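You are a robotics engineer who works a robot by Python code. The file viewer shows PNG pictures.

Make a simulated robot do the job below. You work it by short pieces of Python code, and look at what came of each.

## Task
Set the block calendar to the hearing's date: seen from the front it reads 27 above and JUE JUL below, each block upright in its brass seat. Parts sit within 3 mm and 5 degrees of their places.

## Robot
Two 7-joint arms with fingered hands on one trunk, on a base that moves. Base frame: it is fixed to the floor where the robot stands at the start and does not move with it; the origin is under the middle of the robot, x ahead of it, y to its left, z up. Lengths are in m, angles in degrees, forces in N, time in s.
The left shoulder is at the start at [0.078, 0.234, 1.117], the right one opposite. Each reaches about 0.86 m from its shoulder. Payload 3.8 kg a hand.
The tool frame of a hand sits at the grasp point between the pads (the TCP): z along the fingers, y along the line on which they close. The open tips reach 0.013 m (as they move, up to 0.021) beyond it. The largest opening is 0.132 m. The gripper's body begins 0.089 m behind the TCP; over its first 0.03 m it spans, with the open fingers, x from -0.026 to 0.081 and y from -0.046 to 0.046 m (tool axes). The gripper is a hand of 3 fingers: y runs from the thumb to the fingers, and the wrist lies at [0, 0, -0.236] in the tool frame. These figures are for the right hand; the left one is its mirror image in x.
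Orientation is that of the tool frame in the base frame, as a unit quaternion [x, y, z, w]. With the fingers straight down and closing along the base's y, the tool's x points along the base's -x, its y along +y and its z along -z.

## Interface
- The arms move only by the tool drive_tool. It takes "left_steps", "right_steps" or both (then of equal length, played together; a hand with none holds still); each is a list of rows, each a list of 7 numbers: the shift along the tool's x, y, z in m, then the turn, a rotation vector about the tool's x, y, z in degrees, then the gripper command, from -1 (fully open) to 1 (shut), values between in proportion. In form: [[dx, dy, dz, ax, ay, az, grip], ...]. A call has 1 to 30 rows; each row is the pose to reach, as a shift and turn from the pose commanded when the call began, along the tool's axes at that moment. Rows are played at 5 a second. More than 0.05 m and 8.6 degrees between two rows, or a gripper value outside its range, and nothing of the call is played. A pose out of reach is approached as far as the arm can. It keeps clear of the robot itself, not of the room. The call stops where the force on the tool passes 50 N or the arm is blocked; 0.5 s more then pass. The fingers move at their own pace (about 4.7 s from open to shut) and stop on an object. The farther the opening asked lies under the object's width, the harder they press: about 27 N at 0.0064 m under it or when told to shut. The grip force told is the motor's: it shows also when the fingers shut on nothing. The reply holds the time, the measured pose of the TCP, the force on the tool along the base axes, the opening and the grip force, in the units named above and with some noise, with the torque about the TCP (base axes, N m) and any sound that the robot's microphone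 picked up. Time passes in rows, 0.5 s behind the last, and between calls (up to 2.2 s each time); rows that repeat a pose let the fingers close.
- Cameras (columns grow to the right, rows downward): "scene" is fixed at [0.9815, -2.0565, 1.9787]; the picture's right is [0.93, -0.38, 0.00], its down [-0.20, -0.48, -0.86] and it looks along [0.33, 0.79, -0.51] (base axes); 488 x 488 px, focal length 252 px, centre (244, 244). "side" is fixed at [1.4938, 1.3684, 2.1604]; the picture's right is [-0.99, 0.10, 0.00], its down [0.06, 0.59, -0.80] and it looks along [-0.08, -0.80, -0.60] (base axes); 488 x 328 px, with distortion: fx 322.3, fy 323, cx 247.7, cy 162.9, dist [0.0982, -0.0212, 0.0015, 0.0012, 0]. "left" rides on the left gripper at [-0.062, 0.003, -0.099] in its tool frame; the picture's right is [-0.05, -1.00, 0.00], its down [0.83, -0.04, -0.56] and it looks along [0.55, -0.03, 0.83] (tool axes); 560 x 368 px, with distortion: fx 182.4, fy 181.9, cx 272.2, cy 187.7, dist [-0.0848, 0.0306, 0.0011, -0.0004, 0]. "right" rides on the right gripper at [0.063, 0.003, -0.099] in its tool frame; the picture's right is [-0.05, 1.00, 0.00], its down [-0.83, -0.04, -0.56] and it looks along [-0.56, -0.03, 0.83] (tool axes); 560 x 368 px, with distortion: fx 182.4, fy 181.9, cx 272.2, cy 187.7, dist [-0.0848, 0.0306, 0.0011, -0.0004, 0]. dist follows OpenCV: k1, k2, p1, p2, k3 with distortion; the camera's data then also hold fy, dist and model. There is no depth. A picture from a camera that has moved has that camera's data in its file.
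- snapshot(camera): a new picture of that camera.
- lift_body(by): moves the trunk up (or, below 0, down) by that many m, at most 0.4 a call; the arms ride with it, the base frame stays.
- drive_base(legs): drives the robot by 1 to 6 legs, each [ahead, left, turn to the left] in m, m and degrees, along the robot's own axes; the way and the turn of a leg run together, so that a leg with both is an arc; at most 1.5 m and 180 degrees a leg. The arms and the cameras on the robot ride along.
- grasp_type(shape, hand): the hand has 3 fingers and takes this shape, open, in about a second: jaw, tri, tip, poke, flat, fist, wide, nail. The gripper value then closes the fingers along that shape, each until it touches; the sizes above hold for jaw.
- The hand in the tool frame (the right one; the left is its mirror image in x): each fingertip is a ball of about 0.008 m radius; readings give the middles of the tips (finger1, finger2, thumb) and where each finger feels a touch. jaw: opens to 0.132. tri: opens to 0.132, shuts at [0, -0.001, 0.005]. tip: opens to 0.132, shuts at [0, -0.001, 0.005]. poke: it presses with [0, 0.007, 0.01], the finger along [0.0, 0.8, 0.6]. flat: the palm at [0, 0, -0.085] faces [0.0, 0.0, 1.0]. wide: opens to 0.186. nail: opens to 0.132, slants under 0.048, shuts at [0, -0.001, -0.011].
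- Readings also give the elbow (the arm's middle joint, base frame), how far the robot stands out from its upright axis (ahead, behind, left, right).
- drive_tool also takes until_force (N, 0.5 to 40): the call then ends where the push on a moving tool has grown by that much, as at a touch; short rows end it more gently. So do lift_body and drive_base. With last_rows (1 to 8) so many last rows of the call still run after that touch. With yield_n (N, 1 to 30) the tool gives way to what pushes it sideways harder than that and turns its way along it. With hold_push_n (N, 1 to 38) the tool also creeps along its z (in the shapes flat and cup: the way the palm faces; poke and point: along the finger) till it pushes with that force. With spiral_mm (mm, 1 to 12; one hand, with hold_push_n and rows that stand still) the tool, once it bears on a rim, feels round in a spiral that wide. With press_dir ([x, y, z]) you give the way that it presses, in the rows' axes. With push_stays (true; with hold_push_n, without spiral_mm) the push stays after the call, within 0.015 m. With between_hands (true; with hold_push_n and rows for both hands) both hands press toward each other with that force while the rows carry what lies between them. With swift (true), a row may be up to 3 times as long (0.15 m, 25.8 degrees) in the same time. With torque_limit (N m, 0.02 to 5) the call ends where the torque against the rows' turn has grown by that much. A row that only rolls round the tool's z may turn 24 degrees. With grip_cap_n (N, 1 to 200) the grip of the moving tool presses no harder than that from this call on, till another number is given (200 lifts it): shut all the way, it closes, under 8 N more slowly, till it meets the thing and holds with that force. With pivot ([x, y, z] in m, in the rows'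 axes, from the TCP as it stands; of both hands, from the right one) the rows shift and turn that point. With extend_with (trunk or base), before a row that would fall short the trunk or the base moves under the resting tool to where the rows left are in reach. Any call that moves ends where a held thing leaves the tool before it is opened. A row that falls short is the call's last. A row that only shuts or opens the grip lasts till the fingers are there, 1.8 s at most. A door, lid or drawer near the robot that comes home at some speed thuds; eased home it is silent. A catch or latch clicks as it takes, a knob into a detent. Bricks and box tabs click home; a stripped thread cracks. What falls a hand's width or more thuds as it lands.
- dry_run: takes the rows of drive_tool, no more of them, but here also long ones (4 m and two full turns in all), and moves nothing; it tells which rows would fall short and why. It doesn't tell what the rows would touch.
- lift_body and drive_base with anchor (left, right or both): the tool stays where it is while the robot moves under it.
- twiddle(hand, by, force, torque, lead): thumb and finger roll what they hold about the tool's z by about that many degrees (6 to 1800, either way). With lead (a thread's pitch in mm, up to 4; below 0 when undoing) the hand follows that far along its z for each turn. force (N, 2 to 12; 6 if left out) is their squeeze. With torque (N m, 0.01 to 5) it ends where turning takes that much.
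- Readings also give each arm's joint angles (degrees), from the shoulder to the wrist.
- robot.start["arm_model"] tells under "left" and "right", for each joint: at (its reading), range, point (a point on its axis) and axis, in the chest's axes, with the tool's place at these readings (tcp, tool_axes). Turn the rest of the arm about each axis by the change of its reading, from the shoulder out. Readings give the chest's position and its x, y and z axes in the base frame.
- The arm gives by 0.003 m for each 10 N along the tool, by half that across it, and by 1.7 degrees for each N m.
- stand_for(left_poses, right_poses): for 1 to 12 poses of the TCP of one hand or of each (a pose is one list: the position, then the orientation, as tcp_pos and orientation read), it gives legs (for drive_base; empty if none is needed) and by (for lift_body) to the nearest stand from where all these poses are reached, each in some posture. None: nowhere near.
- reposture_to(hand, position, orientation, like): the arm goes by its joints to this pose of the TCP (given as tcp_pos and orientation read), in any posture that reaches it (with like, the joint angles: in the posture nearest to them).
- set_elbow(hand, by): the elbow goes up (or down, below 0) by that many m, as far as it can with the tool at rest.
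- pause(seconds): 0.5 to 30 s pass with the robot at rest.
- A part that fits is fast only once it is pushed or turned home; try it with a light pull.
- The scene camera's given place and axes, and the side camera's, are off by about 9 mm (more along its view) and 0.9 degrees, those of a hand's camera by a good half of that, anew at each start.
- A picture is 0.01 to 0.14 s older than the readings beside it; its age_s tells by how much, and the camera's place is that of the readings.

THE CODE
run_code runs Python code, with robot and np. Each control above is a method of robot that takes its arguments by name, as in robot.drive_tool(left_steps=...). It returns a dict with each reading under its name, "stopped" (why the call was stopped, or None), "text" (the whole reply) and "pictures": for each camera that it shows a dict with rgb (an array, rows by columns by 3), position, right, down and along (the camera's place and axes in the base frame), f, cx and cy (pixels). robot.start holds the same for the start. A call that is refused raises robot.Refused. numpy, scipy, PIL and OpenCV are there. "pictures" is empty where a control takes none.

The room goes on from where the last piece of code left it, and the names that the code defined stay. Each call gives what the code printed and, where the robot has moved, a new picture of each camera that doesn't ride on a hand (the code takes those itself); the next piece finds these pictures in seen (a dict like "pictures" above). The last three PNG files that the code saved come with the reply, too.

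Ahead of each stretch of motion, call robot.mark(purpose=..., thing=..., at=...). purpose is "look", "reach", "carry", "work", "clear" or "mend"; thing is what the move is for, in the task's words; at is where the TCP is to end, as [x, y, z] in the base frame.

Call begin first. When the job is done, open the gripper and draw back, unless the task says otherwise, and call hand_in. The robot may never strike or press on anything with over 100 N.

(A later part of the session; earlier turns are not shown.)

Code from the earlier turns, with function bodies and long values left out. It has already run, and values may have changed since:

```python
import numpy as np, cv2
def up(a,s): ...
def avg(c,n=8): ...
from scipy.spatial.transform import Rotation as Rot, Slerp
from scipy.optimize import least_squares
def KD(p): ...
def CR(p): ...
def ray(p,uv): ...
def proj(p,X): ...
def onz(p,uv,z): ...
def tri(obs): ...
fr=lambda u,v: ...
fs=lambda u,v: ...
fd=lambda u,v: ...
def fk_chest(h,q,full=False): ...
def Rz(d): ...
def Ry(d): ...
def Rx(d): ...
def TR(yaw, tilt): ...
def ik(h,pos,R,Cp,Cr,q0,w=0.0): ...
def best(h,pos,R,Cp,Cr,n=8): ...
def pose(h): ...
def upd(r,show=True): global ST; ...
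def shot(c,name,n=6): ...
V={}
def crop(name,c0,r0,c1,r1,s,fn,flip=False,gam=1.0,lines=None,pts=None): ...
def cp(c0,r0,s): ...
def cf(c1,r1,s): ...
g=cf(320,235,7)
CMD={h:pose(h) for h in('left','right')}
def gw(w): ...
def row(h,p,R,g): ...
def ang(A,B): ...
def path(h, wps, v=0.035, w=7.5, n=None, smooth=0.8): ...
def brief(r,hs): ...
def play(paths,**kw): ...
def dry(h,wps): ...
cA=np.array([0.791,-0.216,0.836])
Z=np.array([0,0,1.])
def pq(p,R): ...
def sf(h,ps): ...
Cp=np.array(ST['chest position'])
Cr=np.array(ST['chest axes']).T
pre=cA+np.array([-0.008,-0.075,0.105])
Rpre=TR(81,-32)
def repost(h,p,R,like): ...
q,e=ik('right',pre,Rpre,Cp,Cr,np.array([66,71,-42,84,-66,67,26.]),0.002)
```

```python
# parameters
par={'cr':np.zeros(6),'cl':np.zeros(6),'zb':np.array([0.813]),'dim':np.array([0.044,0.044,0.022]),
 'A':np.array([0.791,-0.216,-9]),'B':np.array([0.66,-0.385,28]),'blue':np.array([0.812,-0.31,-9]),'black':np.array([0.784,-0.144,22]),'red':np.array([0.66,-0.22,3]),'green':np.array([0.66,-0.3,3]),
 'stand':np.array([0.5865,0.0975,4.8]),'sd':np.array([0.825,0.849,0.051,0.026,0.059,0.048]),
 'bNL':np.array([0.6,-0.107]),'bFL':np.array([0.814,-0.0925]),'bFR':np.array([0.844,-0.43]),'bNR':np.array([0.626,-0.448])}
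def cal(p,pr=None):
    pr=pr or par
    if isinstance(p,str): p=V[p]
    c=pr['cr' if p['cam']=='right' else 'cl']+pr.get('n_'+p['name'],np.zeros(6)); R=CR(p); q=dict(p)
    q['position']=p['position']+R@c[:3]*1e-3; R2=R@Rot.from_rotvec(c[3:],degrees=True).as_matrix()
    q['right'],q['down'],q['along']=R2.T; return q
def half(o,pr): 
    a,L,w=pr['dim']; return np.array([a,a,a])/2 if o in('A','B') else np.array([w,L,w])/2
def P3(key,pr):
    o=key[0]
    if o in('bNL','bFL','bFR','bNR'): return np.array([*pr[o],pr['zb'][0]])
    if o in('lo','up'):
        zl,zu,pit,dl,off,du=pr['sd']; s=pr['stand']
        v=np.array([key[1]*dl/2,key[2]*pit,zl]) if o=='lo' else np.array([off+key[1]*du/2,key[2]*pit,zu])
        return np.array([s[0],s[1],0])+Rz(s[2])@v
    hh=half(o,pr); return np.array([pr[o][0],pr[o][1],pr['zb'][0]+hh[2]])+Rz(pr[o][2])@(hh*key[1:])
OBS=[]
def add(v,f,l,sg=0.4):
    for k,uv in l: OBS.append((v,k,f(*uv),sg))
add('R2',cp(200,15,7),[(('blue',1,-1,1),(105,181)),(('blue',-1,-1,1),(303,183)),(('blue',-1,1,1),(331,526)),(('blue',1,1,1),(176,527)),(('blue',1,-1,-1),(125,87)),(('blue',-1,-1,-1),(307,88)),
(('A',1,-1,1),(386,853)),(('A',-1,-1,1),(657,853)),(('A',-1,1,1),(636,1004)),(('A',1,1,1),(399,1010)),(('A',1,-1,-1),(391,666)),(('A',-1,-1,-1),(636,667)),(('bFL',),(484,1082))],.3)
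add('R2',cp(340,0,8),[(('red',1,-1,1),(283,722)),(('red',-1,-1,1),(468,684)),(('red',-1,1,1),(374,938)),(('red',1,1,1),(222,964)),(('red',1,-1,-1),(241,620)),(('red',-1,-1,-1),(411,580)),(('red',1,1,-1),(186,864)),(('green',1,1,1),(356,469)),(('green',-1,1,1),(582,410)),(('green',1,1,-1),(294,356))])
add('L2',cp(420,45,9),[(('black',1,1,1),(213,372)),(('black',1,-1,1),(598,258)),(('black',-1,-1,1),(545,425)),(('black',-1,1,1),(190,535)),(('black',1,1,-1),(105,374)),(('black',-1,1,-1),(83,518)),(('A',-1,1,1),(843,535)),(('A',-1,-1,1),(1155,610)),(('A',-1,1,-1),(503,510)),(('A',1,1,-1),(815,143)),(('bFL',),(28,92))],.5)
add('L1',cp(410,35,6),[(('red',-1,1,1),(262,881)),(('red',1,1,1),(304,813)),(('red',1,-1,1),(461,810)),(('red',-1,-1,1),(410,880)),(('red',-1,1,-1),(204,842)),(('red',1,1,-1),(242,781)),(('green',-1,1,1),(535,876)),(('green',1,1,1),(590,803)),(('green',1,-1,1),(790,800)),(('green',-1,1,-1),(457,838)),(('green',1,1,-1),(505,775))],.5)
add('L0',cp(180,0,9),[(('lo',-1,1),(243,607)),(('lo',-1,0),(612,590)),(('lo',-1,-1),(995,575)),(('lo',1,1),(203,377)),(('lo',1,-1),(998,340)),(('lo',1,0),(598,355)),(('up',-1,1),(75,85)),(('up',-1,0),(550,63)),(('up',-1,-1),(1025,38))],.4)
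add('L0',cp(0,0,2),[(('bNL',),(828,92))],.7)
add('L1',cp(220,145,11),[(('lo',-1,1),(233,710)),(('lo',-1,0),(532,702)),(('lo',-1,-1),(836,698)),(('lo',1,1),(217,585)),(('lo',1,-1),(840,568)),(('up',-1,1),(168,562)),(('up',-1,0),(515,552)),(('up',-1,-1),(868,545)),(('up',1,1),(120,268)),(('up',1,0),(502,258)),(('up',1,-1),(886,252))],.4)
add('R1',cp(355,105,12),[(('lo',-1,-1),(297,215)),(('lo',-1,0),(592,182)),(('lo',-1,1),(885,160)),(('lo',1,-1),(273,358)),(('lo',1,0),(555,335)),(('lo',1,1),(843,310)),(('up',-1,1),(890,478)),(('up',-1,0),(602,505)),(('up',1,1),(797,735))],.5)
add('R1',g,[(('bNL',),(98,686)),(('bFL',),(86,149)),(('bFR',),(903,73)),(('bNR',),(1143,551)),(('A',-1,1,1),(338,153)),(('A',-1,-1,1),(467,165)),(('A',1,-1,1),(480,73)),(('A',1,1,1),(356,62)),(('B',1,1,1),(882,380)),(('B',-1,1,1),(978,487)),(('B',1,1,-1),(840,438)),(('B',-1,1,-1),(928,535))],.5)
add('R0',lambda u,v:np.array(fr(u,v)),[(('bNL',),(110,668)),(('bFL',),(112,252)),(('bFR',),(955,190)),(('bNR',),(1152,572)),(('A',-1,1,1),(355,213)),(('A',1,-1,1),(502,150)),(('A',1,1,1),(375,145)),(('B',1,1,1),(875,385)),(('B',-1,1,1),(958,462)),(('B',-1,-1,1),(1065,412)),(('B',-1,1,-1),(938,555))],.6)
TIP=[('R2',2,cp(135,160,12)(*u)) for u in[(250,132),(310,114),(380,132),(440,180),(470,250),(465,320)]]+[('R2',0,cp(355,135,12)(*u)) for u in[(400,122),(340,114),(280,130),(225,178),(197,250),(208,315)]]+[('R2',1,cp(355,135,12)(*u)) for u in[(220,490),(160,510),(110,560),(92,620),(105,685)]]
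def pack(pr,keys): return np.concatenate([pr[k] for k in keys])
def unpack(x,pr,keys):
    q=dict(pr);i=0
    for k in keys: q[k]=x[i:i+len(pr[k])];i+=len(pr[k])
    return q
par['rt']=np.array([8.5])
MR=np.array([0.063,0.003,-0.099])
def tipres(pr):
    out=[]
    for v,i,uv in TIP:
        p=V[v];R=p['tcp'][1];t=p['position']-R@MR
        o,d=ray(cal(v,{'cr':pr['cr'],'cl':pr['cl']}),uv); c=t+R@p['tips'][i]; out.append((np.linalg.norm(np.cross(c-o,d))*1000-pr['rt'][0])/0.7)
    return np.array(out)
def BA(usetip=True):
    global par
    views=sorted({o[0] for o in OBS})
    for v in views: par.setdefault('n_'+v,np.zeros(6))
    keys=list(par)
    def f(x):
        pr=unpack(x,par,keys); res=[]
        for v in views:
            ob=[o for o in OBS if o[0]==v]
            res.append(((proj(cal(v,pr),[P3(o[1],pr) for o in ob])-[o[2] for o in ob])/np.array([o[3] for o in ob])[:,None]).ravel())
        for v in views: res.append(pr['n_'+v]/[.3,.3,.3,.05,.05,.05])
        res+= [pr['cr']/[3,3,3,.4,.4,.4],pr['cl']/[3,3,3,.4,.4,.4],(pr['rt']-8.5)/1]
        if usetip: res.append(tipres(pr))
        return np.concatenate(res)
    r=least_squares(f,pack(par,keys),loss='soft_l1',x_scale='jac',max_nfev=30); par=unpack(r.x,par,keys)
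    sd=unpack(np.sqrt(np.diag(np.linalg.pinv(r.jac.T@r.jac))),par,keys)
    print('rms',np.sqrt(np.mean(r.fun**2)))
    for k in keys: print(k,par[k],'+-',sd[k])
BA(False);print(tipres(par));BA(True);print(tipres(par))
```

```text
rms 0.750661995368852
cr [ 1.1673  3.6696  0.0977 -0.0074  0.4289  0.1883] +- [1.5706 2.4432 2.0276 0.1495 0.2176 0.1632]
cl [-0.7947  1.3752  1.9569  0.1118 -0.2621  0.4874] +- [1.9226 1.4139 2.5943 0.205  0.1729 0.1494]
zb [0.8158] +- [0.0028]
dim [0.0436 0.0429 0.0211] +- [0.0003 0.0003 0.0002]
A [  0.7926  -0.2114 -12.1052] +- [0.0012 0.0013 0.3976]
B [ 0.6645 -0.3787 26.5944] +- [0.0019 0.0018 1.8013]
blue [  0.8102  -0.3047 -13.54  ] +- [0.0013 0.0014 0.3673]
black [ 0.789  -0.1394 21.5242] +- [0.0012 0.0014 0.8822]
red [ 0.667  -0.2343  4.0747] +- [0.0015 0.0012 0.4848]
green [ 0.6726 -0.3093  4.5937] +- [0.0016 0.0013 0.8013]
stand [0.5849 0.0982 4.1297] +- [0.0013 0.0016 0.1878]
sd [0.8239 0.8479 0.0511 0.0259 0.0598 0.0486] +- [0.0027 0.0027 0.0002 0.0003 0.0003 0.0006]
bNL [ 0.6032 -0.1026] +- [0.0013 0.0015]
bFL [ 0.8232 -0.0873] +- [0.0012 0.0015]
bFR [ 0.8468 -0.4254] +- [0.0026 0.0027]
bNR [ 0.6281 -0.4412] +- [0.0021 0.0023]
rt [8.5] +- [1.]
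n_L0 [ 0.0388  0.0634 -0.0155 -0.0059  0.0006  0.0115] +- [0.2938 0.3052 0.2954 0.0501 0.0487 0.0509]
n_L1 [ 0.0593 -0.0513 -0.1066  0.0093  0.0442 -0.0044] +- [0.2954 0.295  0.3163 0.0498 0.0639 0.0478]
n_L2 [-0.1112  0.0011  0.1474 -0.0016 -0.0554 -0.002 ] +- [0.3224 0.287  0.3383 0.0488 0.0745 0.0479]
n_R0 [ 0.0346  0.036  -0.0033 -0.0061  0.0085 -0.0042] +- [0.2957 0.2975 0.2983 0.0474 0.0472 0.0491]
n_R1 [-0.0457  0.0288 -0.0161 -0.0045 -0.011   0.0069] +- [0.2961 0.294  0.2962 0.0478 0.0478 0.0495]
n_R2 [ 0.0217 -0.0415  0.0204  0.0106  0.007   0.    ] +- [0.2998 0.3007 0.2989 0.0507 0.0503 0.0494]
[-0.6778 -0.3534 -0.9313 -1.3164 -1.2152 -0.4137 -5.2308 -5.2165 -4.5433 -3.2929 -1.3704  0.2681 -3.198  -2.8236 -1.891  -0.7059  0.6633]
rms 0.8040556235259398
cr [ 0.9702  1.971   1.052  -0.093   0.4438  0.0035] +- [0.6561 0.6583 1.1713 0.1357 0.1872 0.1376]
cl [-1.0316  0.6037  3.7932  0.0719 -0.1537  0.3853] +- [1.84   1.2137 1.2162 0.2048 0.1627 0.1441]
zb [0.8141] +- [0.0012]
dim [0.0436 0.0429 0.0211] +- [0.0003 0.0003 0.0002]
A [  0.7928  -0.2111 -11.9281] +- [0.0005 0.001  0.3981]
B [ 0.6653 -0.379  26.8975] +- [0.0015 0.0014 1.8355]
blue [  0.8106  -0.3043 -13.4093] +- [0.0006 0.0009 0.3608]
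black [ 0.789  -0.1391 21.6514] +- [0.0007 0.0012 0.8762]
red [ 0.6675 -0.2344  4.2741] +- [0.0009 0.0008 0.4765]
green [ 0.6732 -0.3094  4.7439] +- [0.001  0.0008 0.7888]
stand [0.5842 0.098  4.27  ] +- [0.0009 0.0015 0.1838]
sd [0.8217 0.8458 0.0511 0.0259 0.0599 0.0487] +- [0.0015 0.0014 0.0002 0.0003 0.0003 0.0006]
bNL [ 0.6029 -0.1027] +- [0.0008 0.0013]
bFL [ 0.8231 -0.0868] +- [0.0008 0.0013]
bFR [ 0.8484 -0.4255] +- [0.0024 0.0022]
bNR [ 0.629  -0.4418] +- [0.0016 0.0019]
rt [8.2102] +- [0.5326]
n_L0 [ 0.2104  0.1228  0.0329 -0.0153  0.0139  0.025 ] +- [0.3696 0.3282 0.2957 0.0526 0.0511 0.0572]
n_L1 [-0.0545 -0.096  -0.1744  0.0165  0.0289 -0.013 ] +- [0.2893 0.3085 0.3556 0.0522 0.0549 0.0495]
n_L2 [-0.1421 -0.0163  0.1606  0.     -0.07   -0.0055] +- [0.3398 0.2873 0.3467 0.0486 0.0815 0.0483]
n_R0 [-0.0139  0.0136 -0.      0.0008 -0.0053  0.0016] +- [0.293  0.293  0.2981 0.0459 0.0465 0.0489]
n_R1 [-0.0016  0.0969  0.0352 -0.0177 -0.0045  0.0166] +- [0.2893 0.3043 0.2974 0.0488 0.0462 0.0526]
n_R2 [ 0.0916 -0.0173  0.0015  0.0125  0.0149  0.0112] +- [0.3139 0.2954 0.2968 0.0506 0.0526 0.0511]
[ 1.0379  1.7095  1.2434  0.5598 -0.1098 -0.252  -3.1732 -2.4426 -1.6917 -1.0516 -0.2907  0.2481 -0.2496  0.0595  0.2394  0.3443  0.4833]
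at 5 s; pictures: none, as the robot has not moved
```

```python
def center(o): return np.array([*par[o][:2],par['zb'][0]+half(o,par)[2]])
def seat(k,side):
    return P3((k,0,side*0.5),par)
thA=47
RA=TR(90+par['A'][2],-thA); gA=center('A')-0.019*RA[:,2]
RAp=TR(180+par['stand'][2],90-thA); sA=seat('up',1)+Z*(0.0218-0.004); pA=sA-0.019*RAp[:,2]
print(gA,pA)
def mid(A,B,t=.5): return Slerp([0,1],Rot.from_matrix([A,B]))(t).as_matrix()
r=dry('right',[(gA-0.05*RA[:,2],RA),(gA,RA),(gA+0.06*Z,RA),((gA+pA)/2+0.08*Z,mid(RA,RAp)),(pA+0.04*Z,RAp),(pA,RAp)])
RL=TR(85,20); pL=np.array([0.63,0.31,0.90])
CMD['left']=pose('left')
r=dry('left',[(pL,RL)])
```

```text
[ 0.7899 -0.2247  0.8488] [0.6291 0.127  0.8775]
every row is in reach
right fingertips at the last pose, as now bent (base frame): [[0.647, 0.054, 0.882], [0.629, 0.053, 0.866], [0.626, 0.202, 0.875]]
every row is in reach
left fingertips at the last pose, as now bent (base frame): [[0.557, 0.325, 0.892], [0.555, 0.303, 0.9], [0.705, 0.301, 0.897]]
at 5 s; pictures: scene, side
```

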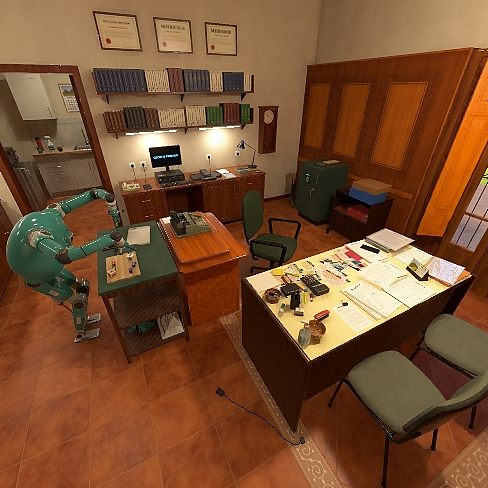

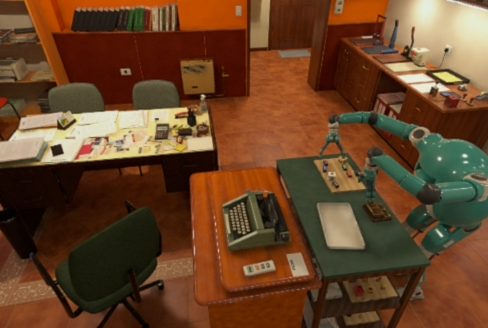

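```python
robot.mark(purpose='reach',thing='white number block (2)',at=[float(x) for x in gA])
pl=path('left',[(pL,RL,-1)])
pr_=path('right',[(gA-0.05*RA[:,2]+0.005*Z,RA,gw(0.075)),(gA,RA,gw(0.066))],n=len(pl))
r=play({'left':pl,'right':pr_})
shot('right','R3');shot('left','L3')
def boxlines(c,R,hh):
    L=[]
    for ax in range(3):
        for s in[(1,1),(1,-1),(-1,1),(-1,-1)]:
            v=np.insert(np.array(s,float),ax,1);w=np.insert(np.array(s,float),ax,-1); L.append((c+R@(hh*v),c+R@(hh*w)))
    return L
def olines(o): return boxlines(center(o),Rz(par[o][2]),half(o,par))
def slines():
    L=[]
    for k in('lo','up'):
        for i in(-1,1): L.append((P3((k,i,-1),par),P3((k,i,1),par)))
        for j in(-1,0,1): L.append((P3((k,-1,j),par),P3((k,1,j),par)))
    return L
crop(cal('R3'),0,0,560,368,2,'r.png',lines=olines('A')+olines('red'))
crop(cal('L3'),0,0,560,368,2,'l.png',lines=slines())
```

```text
t 8.5 stopped None
left pos [0.6303 0.3099 0.9009] err mm [ 0.3 -0.1  0.9] rot err [ 0.1  -0.09 -0.17]
right pos [ 0.7908 -0.2251  0.8484] err mm [ 0.8501 -0.4412 -0.4467] rot err [ 0.08 -0.05  0.23]
   left_wrist_force: [0.1, 0.3, -0.4]
   left_torque: [-0.02, 0.0, 0.0]
   left_grip_width: 0.1319
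   left_grip_force: 0.1
   left_shape: jaw
   left_fingertips: [[-0.0123, 0.0737, 0.0049], [0.0113, 0.0734, 0.005], [0.0002, -0.0745, 0.0042]]
   left_joint angles: [91.0, 100.4, -71.0, 121.3, -64.7, 66.9, 32.7]
   left_elbow: [0.4014, 0.5654, 1.1762]
   right_wrist_force: [-0.6, 0.6, -0.5]
   right_torque: [0.01, 0.01, -0.02]
   right_grip_width: 0.0656
   right_grip_force: 0.1
   right_shape: jaw
   right_fingertips: [[0.0126, 0.0412, 0.0045], [-0.0119, 0.0418, 0.005], [-0.0002, -0.0416, 0.0038]]
   right_joint angles: [60.5, 72.8, -37.4, 83.9, -59.2, 64.1, 21.8]
   right_elbow: [0.4668, -0.4742, 1.0325]
   left joints allow a turn about the tool's z of: [200.0, -140.0]
   right joints allow a turn about the tool's z of: [160.0, -200.0]
   robot x, y, heading: [0.2262, 0.0307, 0.0]
   chest position: [0.2586, 0.0316, 1.1072]
at 8 s; pictures: scene, side, r.png, l.png
```

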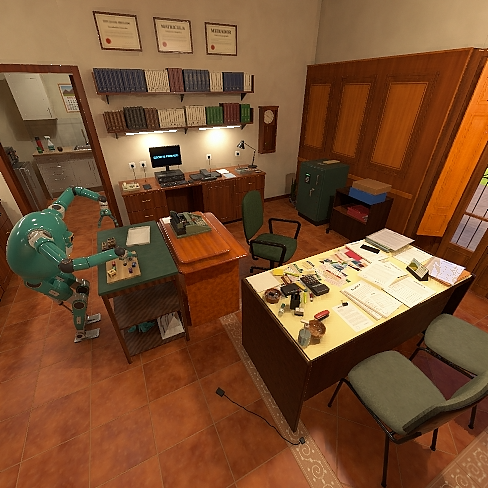

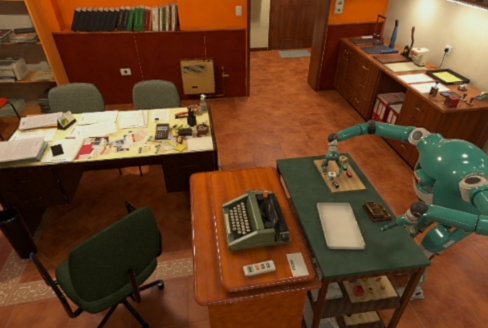

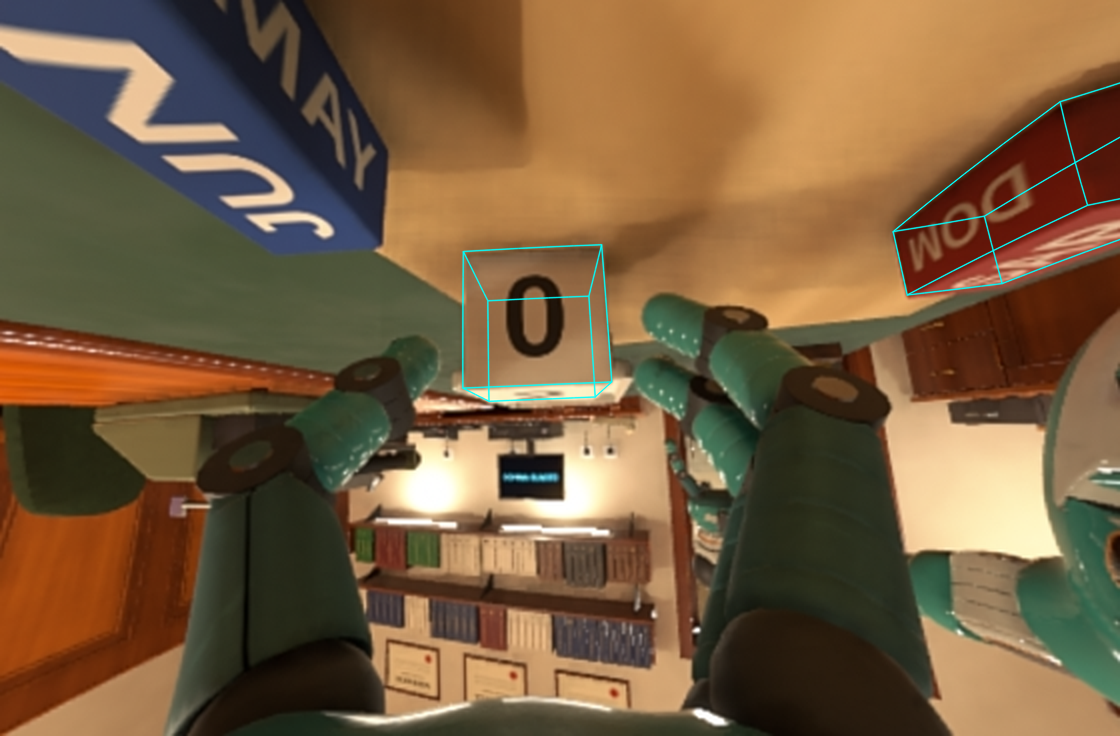

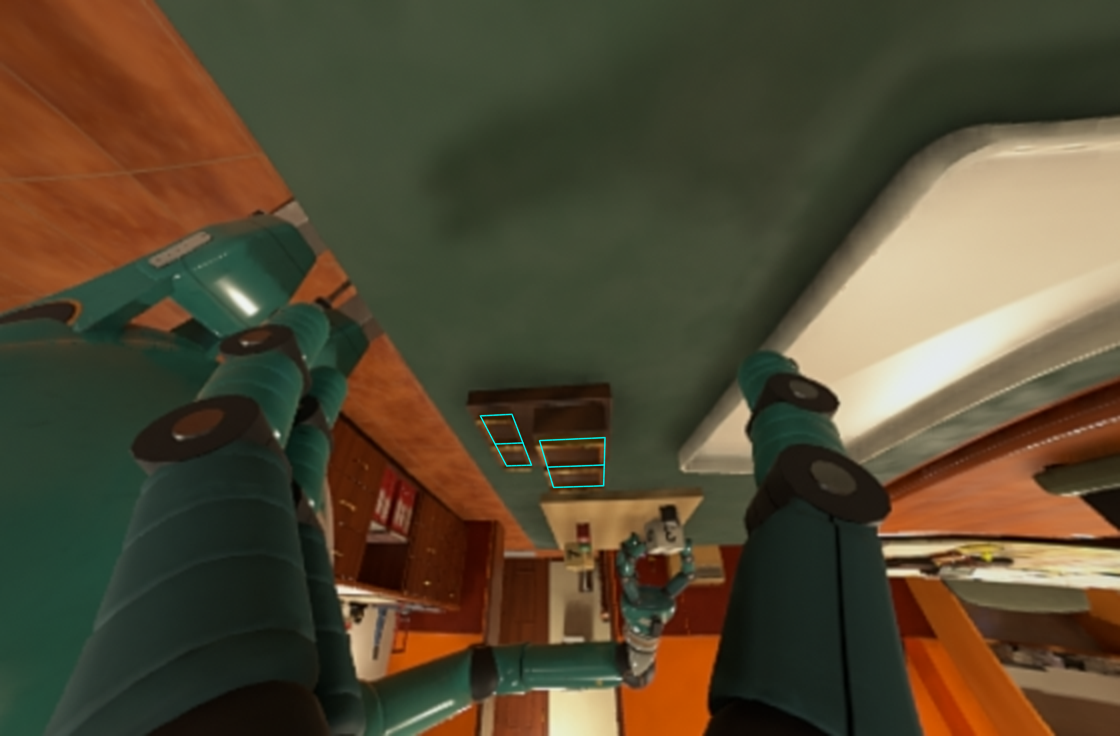

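```python
gA=center('A')-0.013*RA[:,2]
r=play({'right':[(gA-0.002*RA[:,2],RA,gw(0.06)),(gA,RA,gw(0.055)),(gA,RA,gw(0.034)),(gA,RA,gw(0.034))]},grip_cap_n=14)
shot('right','R4')
crop(cal('R4'),200,100,360,240,7,'r.png',lines=olines('A'))
crop('L3',225,180,320,255,12,'l.png',gam=.6)
```

```text
t 10.3 stopped None
right pos [ 0.7907 -0.2197  0.8451] err mm [-0.1568  0.6654  0.3453] rot err [ 0.1  -0.17  0.08]
   right_wrist_force: [-0.4, 0.6, 0.2]
   right_mean force: [0.12, -0.18, 0.18]
   right_torque: [-0.01, 0.0, 0.02]
   right_grip_width: 0.0394
   right_grip_force: 13.7
   right_shape: jaw
   right_fingertips: [[0.0118, 0.0271, 0.0057], [-0.0117, 0.0284, 0.0052], [0.0004, -0.0282, 0.0035]]
   right_touch: [[0.0117, 0.0226, 0.005], [-0.012, 0.0226, 0.005], [0.0002, -0.0221, 0.004]]
   right_joint angles: [60.8, 72.1, -37.8, 83.7, -59.7, 63.7, 22.1]
   right_elbow: [0.4704, -0.4749, 1.0276]
   right joints allow a turn about the tool's z of: [160.0, -200.0]
   robot x, y, heading: [0.2262, 0.0307, 0.0]
   chest position: [0.2586, 0.0316, 1.1072]
at 10 s; pictures: scene, side, r.png, l.png
```

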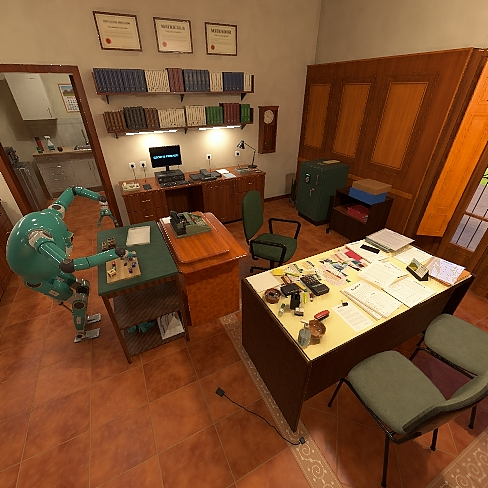

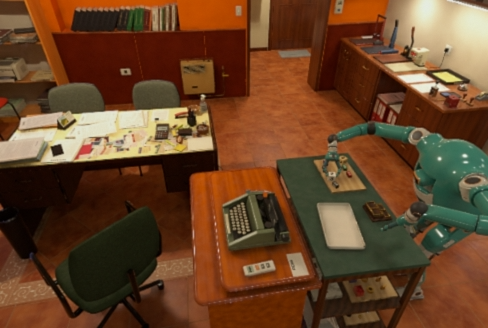

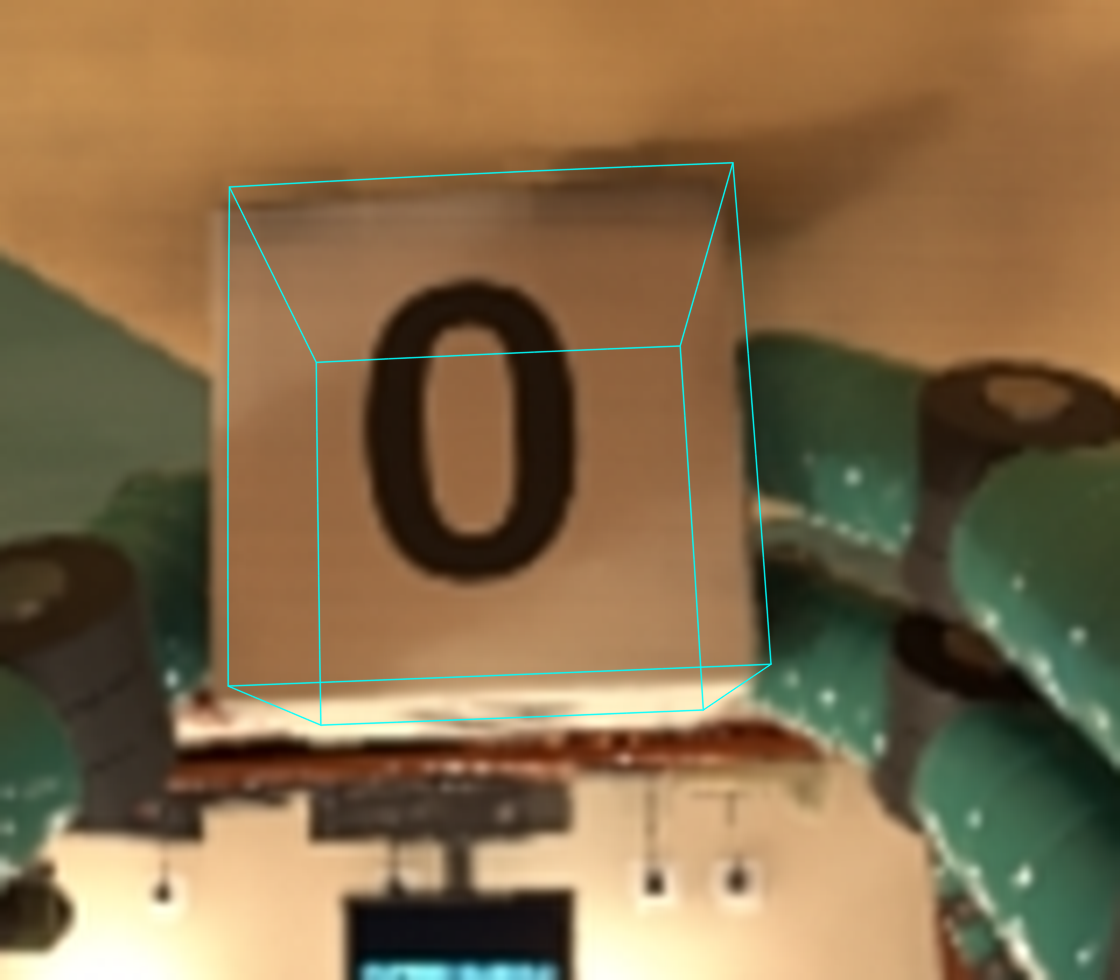

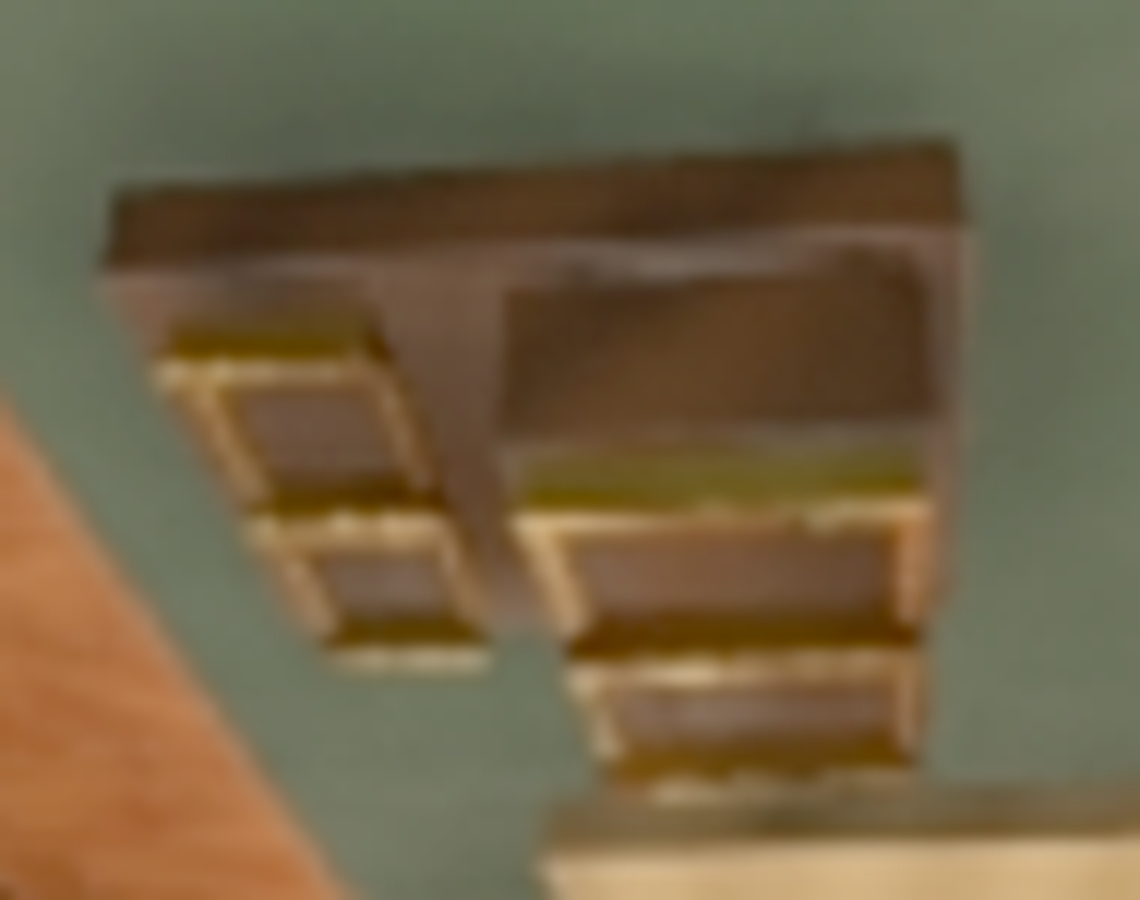

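```python
crop('R3',120,60,340,220,5,'a.png',gam=.8)
crop('R3',430,30,560,160,8,'b.png',gam=.7)
crop('L3',125,140,420,260,4,'c.png',gam=.6)
```

```text
at 10 s; pictures: a.png, b.png, c.png
```

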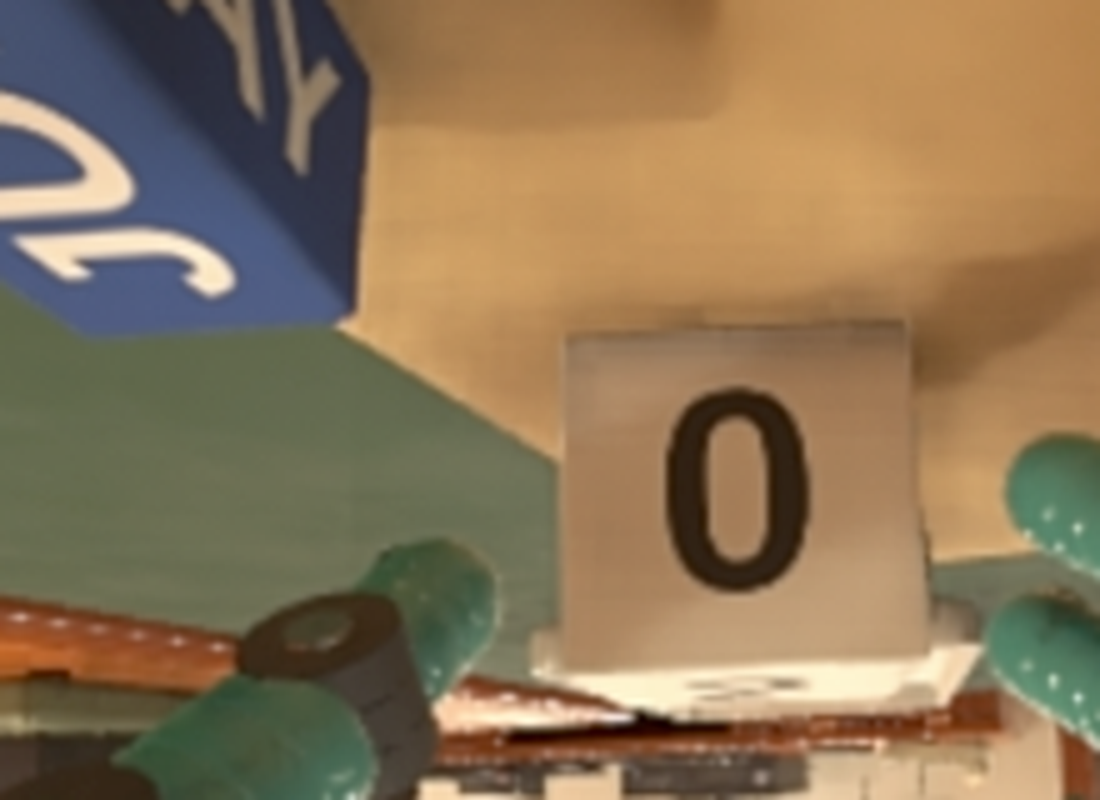

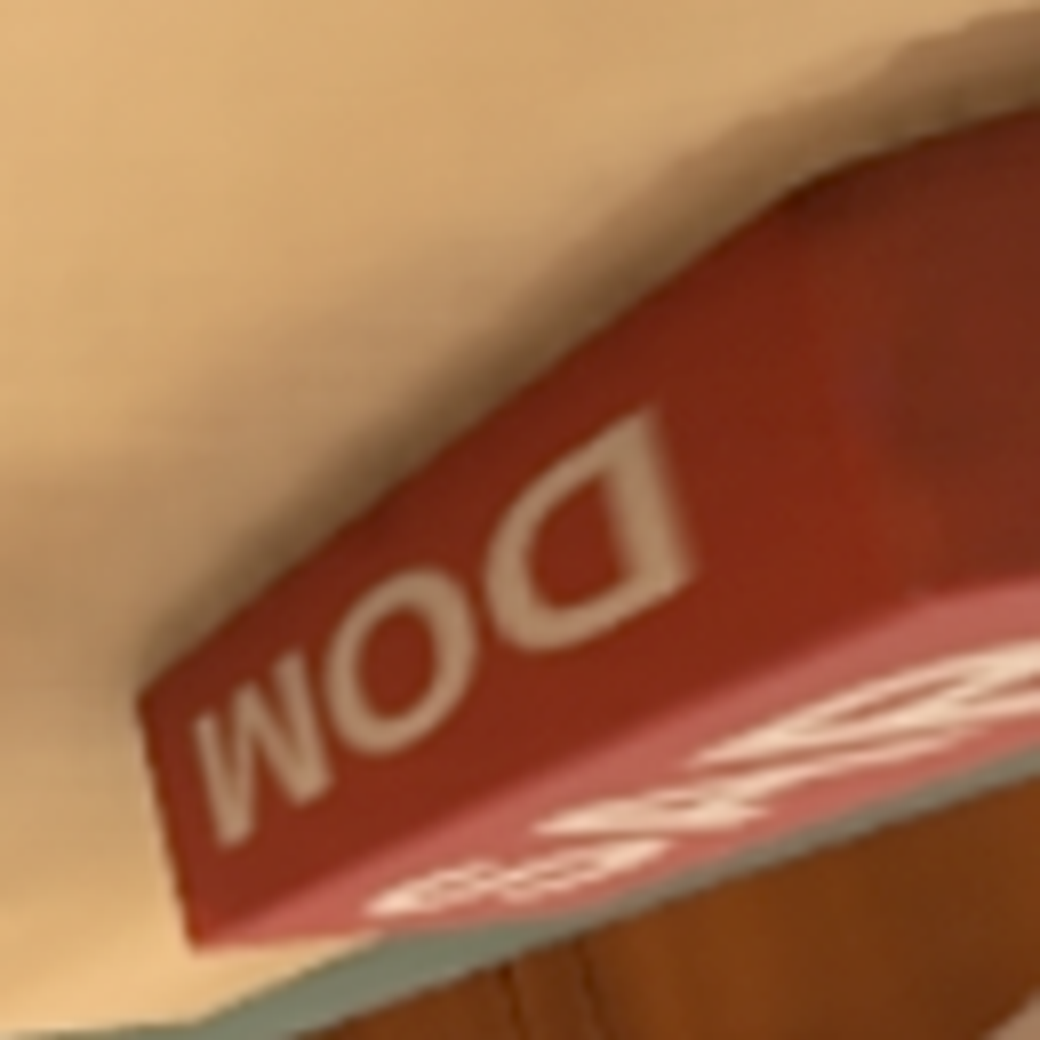

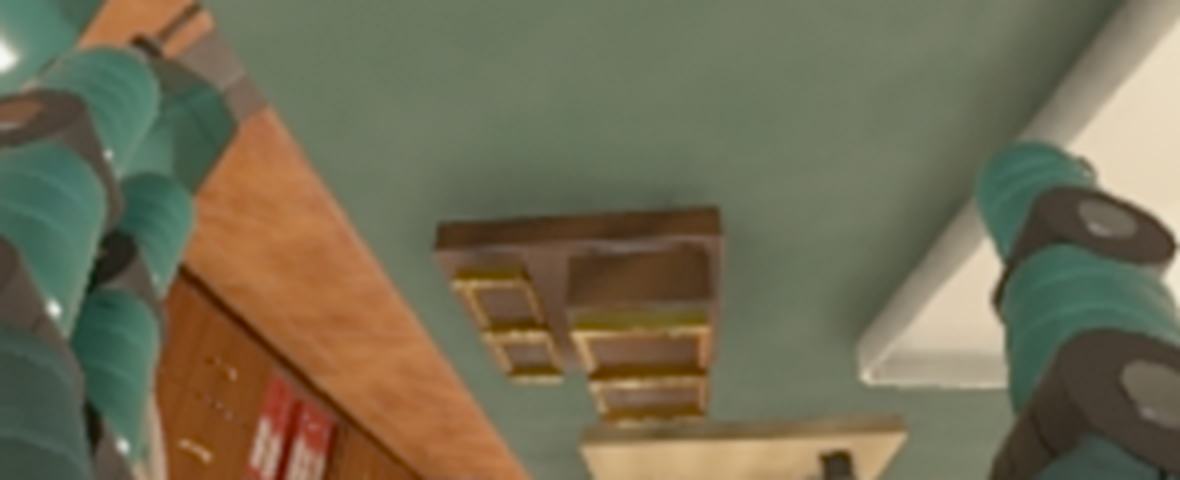

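```python
add('R3',cp(120,60,5),[(('A',1,-1,-1),(564,337)),(('A',-1,-1,-1),(908,320)),(('A',-1,-1,1),(931,657)),(('A',1,-1,1),(560,673)),(('blue',-1,1,-1),(372,76)),(('blue',-1,1,1),(355,324)),(('blue',1,1,1),(85,340))],.4)
add('R3',cp(430,30,8),[(('red',1,1,-1),(135,697)),(('red',1,1,1),(194,953)),(('red',1,-1,1),(935,600)),(('red',1,-1,-1),(815,175))],.8)
add('L3',cp(225,180,12),[(('lo',-1,1),(185,372)),(('lo',1,1),(378,370)),(('lo',-1,0),(278,533)),(('lo',1,0),(440,530)),(('lo',-1,-1),(345,662)),(('lo',1,-1),(478,660)),(('up',-1,1),(535,523)),(('up',1,1),(915,510)),(('up',-1,0),(588,680)),(('up',1,0),(912,665)),(('up',-1,-1),(625,798)),(('up',1,-1),(905,778))],.45)
add('L3',cp(125,140,4),[(('bNL',),(581,445)),(('bFL',),(907,432))],.6)
TIP=[('R3',2,cp(120,60,5)(*u)) for u in[(435,537),(470,550),(492,580),(496,610)]]+[('R3',0,cp(120,60,5)(*u)) for u in[(1060,433),(1025,447),(1005,485),(1015,525)]]+[('R3',1,cp(120,60,5)(*u)) for u in[(1030,595),(998,610),(984,640),(995,678)]]
BA(True);print(tipres(par))
def fitbox(obs,c0,R0,hh,size=False,rp=None):
    # obs: list of (view,corner,uv)
    def f(x):
        R=Rot.from_rotvec(x[3:6],degrees=True).as_matrix()@R0
        res=[proj(cal(v),c0+x[:3]*1e-3+R@(hh*k))[0]-uv for v,k,uv in obs]
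        if rp: res.append(x[3:6]/rp*0.4)
        return np.concatenate(res)
    r=least_squares(f,np.zeros(6)); print('shift mm',r.x[:3],'turn',r.x[3:],'res',r.fun.round(2))
    return c0+r.x[:3]*1e-3,Rot.from_rotvec(r.x[3:6],degrees=True).as_matrix()@R0
f=cp(200,100,7)
c,R=fitbox([('R4',k,f(*u)) for k,u in[((1,-1,-1),(212,210)),((-1,-1,-1),(722,183)),((-1,-1,1),(757,680)),((1,-1,1),(212,700))]],center('A'),Rz(par['A'][2]),half('A',par),rp=1)
RM=Rot.from_matrix([V[n]['tcp'][1].T@CR(V[n]) for n in V if n[0]=='R']).mean().as_matrix()
MR=np.mean([V[n]['tcp'][1].T@(V[n]['position']-V[n]['tcp'][0]) for n in V if n[0]=='R'],0); print(MR)
def tcpof(n):
    p=V[n]; R=CR(p)@RM.T; return p['position']-R@MR,R
t,Rt=tcpof('R4'); hA=(Rt.T@(c-t),Rt.T@R); print(hA)
```

```text
rms 0.8777650448134887
cr [ 1.9586  2.0543  0.7743 -0.1854  0.2579  0.2478] +- [0.5498 0.6597 1.2707 0.0974 0.1516 0.1125]
cl [ 2.9829  0.4829  1.85    0.0306 -0.5341  0.4285] +- [1.215  1.0769 1.0718 0.1773 0.1794 0.1114]
zb [0.816] +- [0.0007]
dim [0.043  0.0426 0.0211] +- [0.0002 0.0002 0.0001]
A [  0.7921  -0.2122 -12.3663] +- [0.0005 0.001  0.4041]
B [ 0.6642 -0.3791 26.7037] +- [0.0014 0.0014 1.7413]
blue [  0.8091  -0.305  -13.5958] +- [0.0006 0.0011 0.3267]
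black [ 0.7888 -0.1404 21.4831] +- [0.0006 0.001  0.8849]
red [ 0.6675 -0.2349  3.8511] +- [0.0008 0.0008 0.3687]
green [ 0.6729 -0.3093  4.4565] +- [0.0008 0.0009 0.7829]
stand [0.5858 0.0955 4.0115] +- [0.0005 0.0007 0.1677]
sd [0.8255 0.8494 0.0507 0.0257 0.0594 0.0482] +- [0.0012 0.0012 0.0002 0.0003 0.0003 0.0005]
bNL [ 0.6034 -0.1037] +- [0.0008 0.0009]
bFL [ 0.8228 -0.0888] +- [0.0007 0.0011]
bFR [ 0.8468 -0.4268] +- [0.0023 0.0022]
bNR [ 0.6275 -0.4416] +- [0.0016 0.002 ]
rt [8.1829] +- [0.4174]
n_L0 [-0.0238 -0.1084 -0.1559  0.0198 -0.0107  0.0082] +- [0.2861 0.3187 0.3455 0.0546 0.05   0.0496]
n_L1 [ 0.2023  0.412   0.0046 -0.0379  0.0818 -0.0227] +- [0.3554 0.4948 0.2895 0.0648 0.0848 0.0538]
n_L2 [-0.1007  0.1351  0.2357 -0.0149 -0.0834  0.0186] +- [0.3183 0.3231 0.4108 0.0516 0.0976 0.0522]
n_R0 [ 0.0709  0.0098  0.0299  0.0057  0.0193 -0.0064] +- [0.3044 0.293  0.3001 0.0462 0.0506 0.0495]
n_R1 [-0.1192  0.1863  0.0647 -0.0303 -0.0459  0.0442] +- [0.3204 0.3543 0.3041 0.0553 0.0646 0.0708]
n_R2 [ 0.1669  0.0318  0.0541  0.0165  0.0329 -0.0064] +- [0.3241 0.264  0.2808 0.0494 0.0601 0.0482]
n_L3 [-0.0275 -0.5134 -0.0361  0.0313  0.0057 -0.0003] +- [0.2976 0.7088 0.3012 0.0617 0.0496 0.0497]
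n_R3 [-0.3947  0.0471 -0.1232 -0.0113 -0.0217 -0.0071] +- [0.411  0.2814 0.2902 0.0505 0.0548 0.0476]
[ 1.0451  0.4052 -0.3736 -0.5635 -2.8993 -1.5809 -0.325   0.5115 -1.5532  0.4019  1.3922  1.4947]
shift mm [ 1.0437 -0.4837  0.8806] turn [ 1.031  -0.0811  0.163 ] res [ 0.62 -0.54 -0.62 -0.21 -0.1   0.19  0.11  0.51  0.41 -0.03  0.07]
[ 0.0628  0.0031 -0.0992]
(array([0.0002, 0.0001, 0.0106]), array([[ 0.0075, -0.6934, -0.7205],
       [-1.    , -0.0061, -0.0045],
       [-0.0013,  0.7205, -0.6934]]))
at 10 s; pictures: none, as the robot has not moved
```

```python
MA=np.array([[0,1,0],[0,0,-1],[-1,0,0.]]).T
RIM=0.006
def target(k,side,M,hold,hz):
    Ro=Rz(par['stand'][2])@M; c=seat(k,side)+Z*(hz-RIM); Rt=Ro@hold[1].T; return c-Rt@hold[0],Rt
pA,RAp=target('up',1,MA,hA,0.0215); print(pA,RAp)
robot.mark(purpose='carry',thing='white number block (2) to the left upper seat',at=[float(x) for x in pA])
pp=path('right',[(gA+0.06*Z,RA),(pA+np.array([0.005,-0.02,0.07]),RAp),(pA+0.018*Z,RAp)])
print(len(pp)); print(robot.dry_run(right_steps=[row('right',*x) for x in pp])['text'])
r=play({'right':pp})
shot('right','R5');shot('left','L5')
def held(n,hold):
    t,Rt=tcpof(n); return t+Rt@hold[0],Rt@hold[1]
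crop(cal('R5'),100,20,460,330,3,'r.png',lines=boxlines(*held('R5',hA),half('A',par))+slines(),gam=.8)
crop(cal('L5'),225,180,335,280,10,'l.png',gam=.7,lines=boxlines(*held('R5',hA),half('A',par))+slines())
```

```text
[0.6358 0.1245 0.8723] [[ 0.7182  0.0744  0.6918]
 [ 0.0578 -0.9972  0.0473]
 [ 0.6934  0.0061 -0.7205]]
23
every row is in reach
right fingertips at the last pose, as now bent (base frame): [[0.65, 0.098, 0.895], [0.633, 0.096, 0.879], [0.637, 0.153, 0.887]]
t 15.4 stopped None
right pos [0.6348 0.1227 0.8914] err mm [-0.9699 -1.8303  1.0602] rot err [0.07 0.34 0.07]
   right_wrist_force: [0.5, 0.2, -0.4]
   right_torque: [0.01, -0.03, -0.01]
   right_grip_width: 0.0392
   right_grip_force: 14.5
   right_shape: jaw
   right_fingertips: [[0.0118, 0.0271, 0.0057], [-0.0117, 0.0284, 0.0052], [0.0004, -0.0282, 0.0035]]
   right_touch: [[0.0117, 0.0217, 0.0052], [-0.0117, 0.0222, 0.0043], [-0.0005, -0.022, 0.0036]]
   right_joint angles: [120.6, 18.8, -89.4, 120.1, -127.8, 99.0, 34.8]
   right_elbow: [0.6225, -0.1322, 1.1462]
   right joints allow a turn about the tool's z of: [150.0, -230.0]
   robot x, y, heading: [0.2262, 0.0307, 0.0]
   chest position: [0.259, 0.0297, 1.1052]
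at 15 s; pictures: scene, side, r.png, l.png
```

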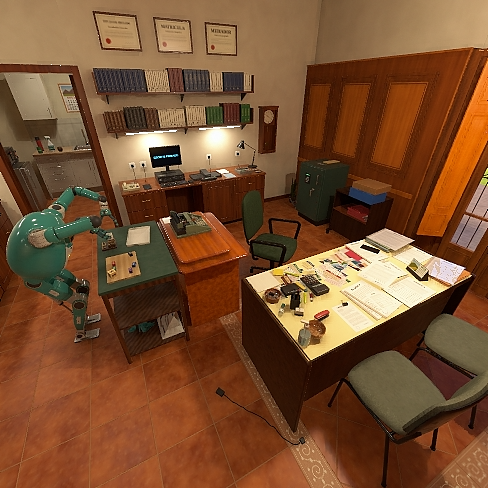

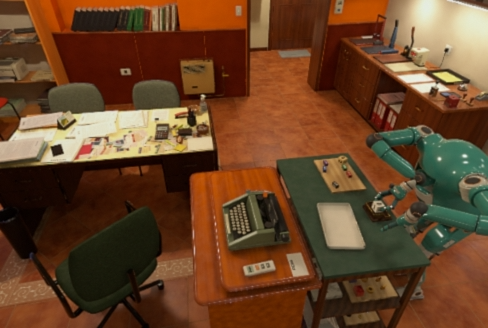

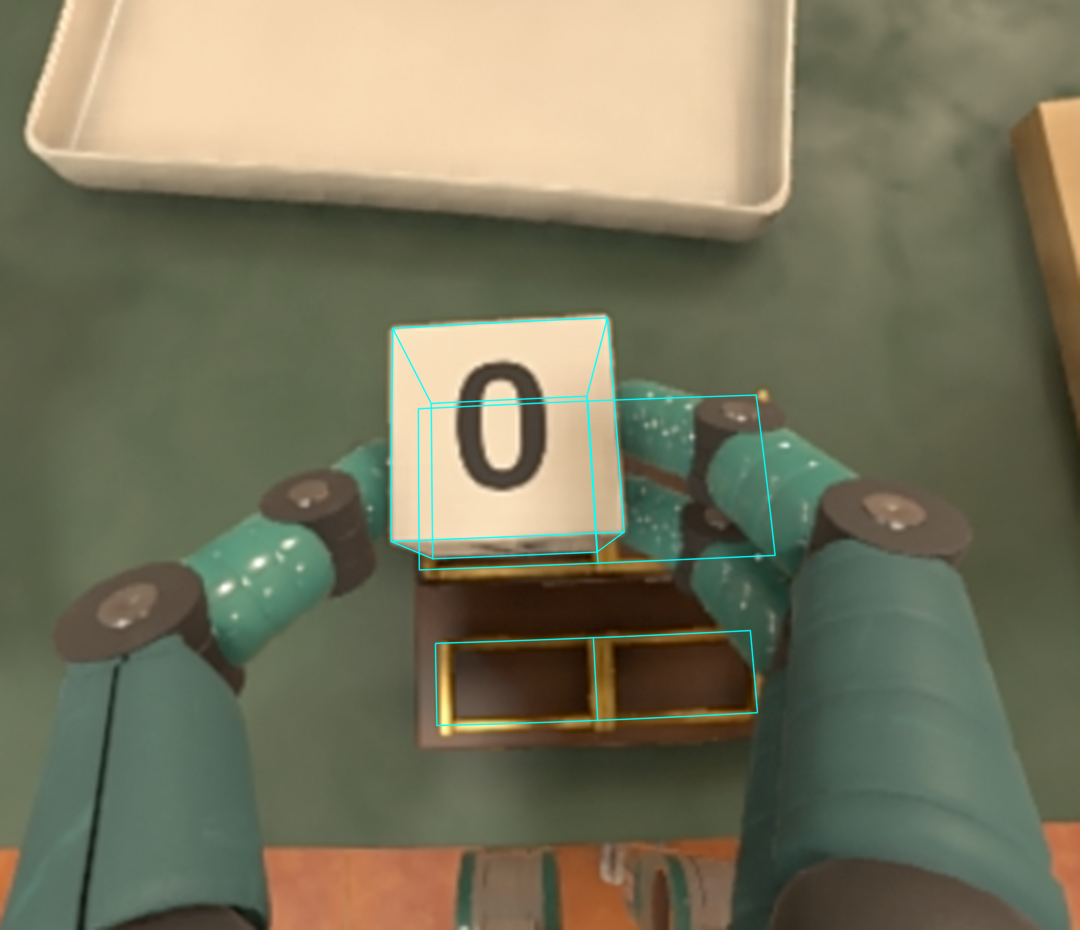

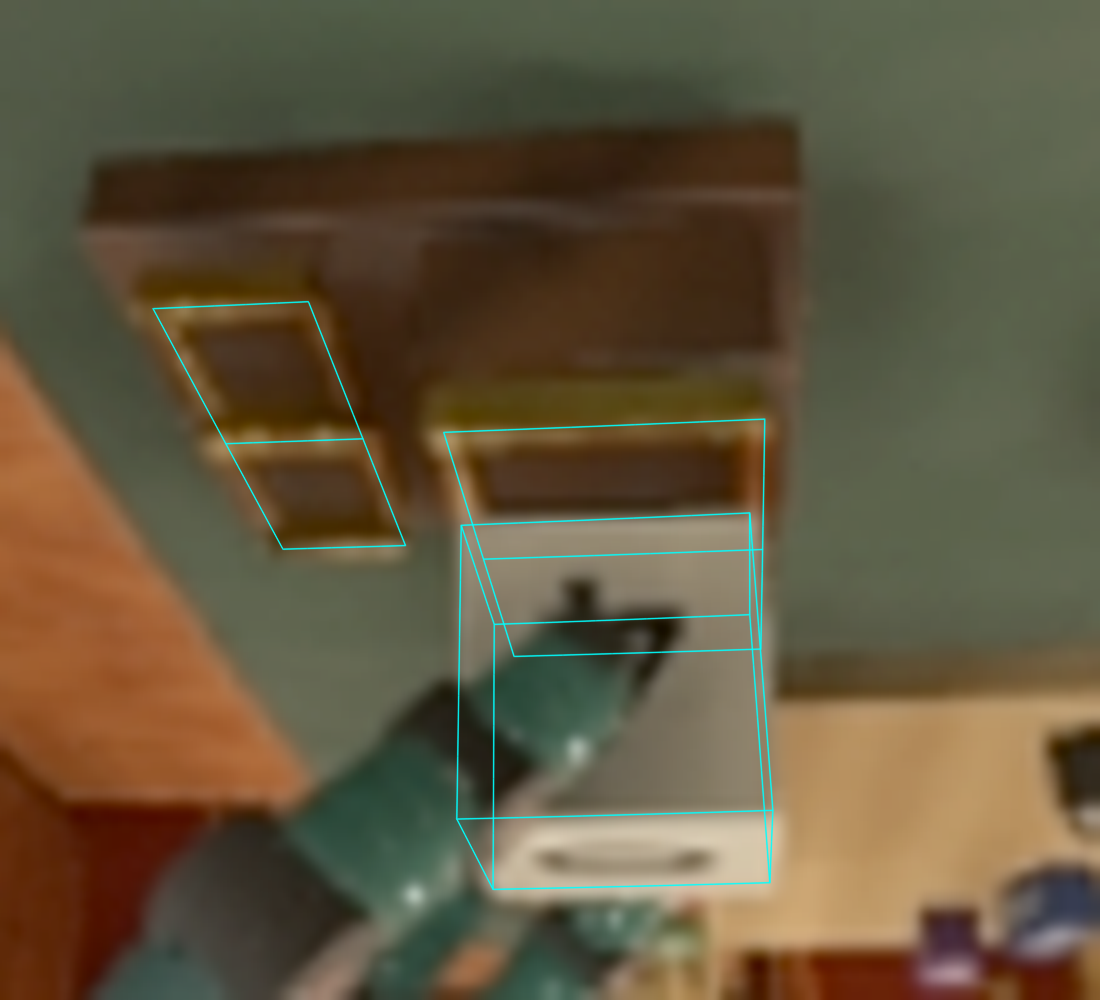

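```python
print(tcpof('R5')[0],V['R5']['age_s'])
shot('right','R5');shot('left','L5')
print(tcpof('R5')[0],CMD['right'][0])
crop('R5',225,115,375,275,7,'r.png',gam=.7)
crop('R5',230,190,365,275,9,'a.png',gam=.7)
crop('R5',420,30,560,260,5,'b.png',gam=.7)
```

```text
[0.6357 0.1222 0.8906] 0.045
[0.6357 0.1222 0.8906] [0.6358 0.1245 0.8903]
at 15 s; pictures: r.png, a.png, b.png
```

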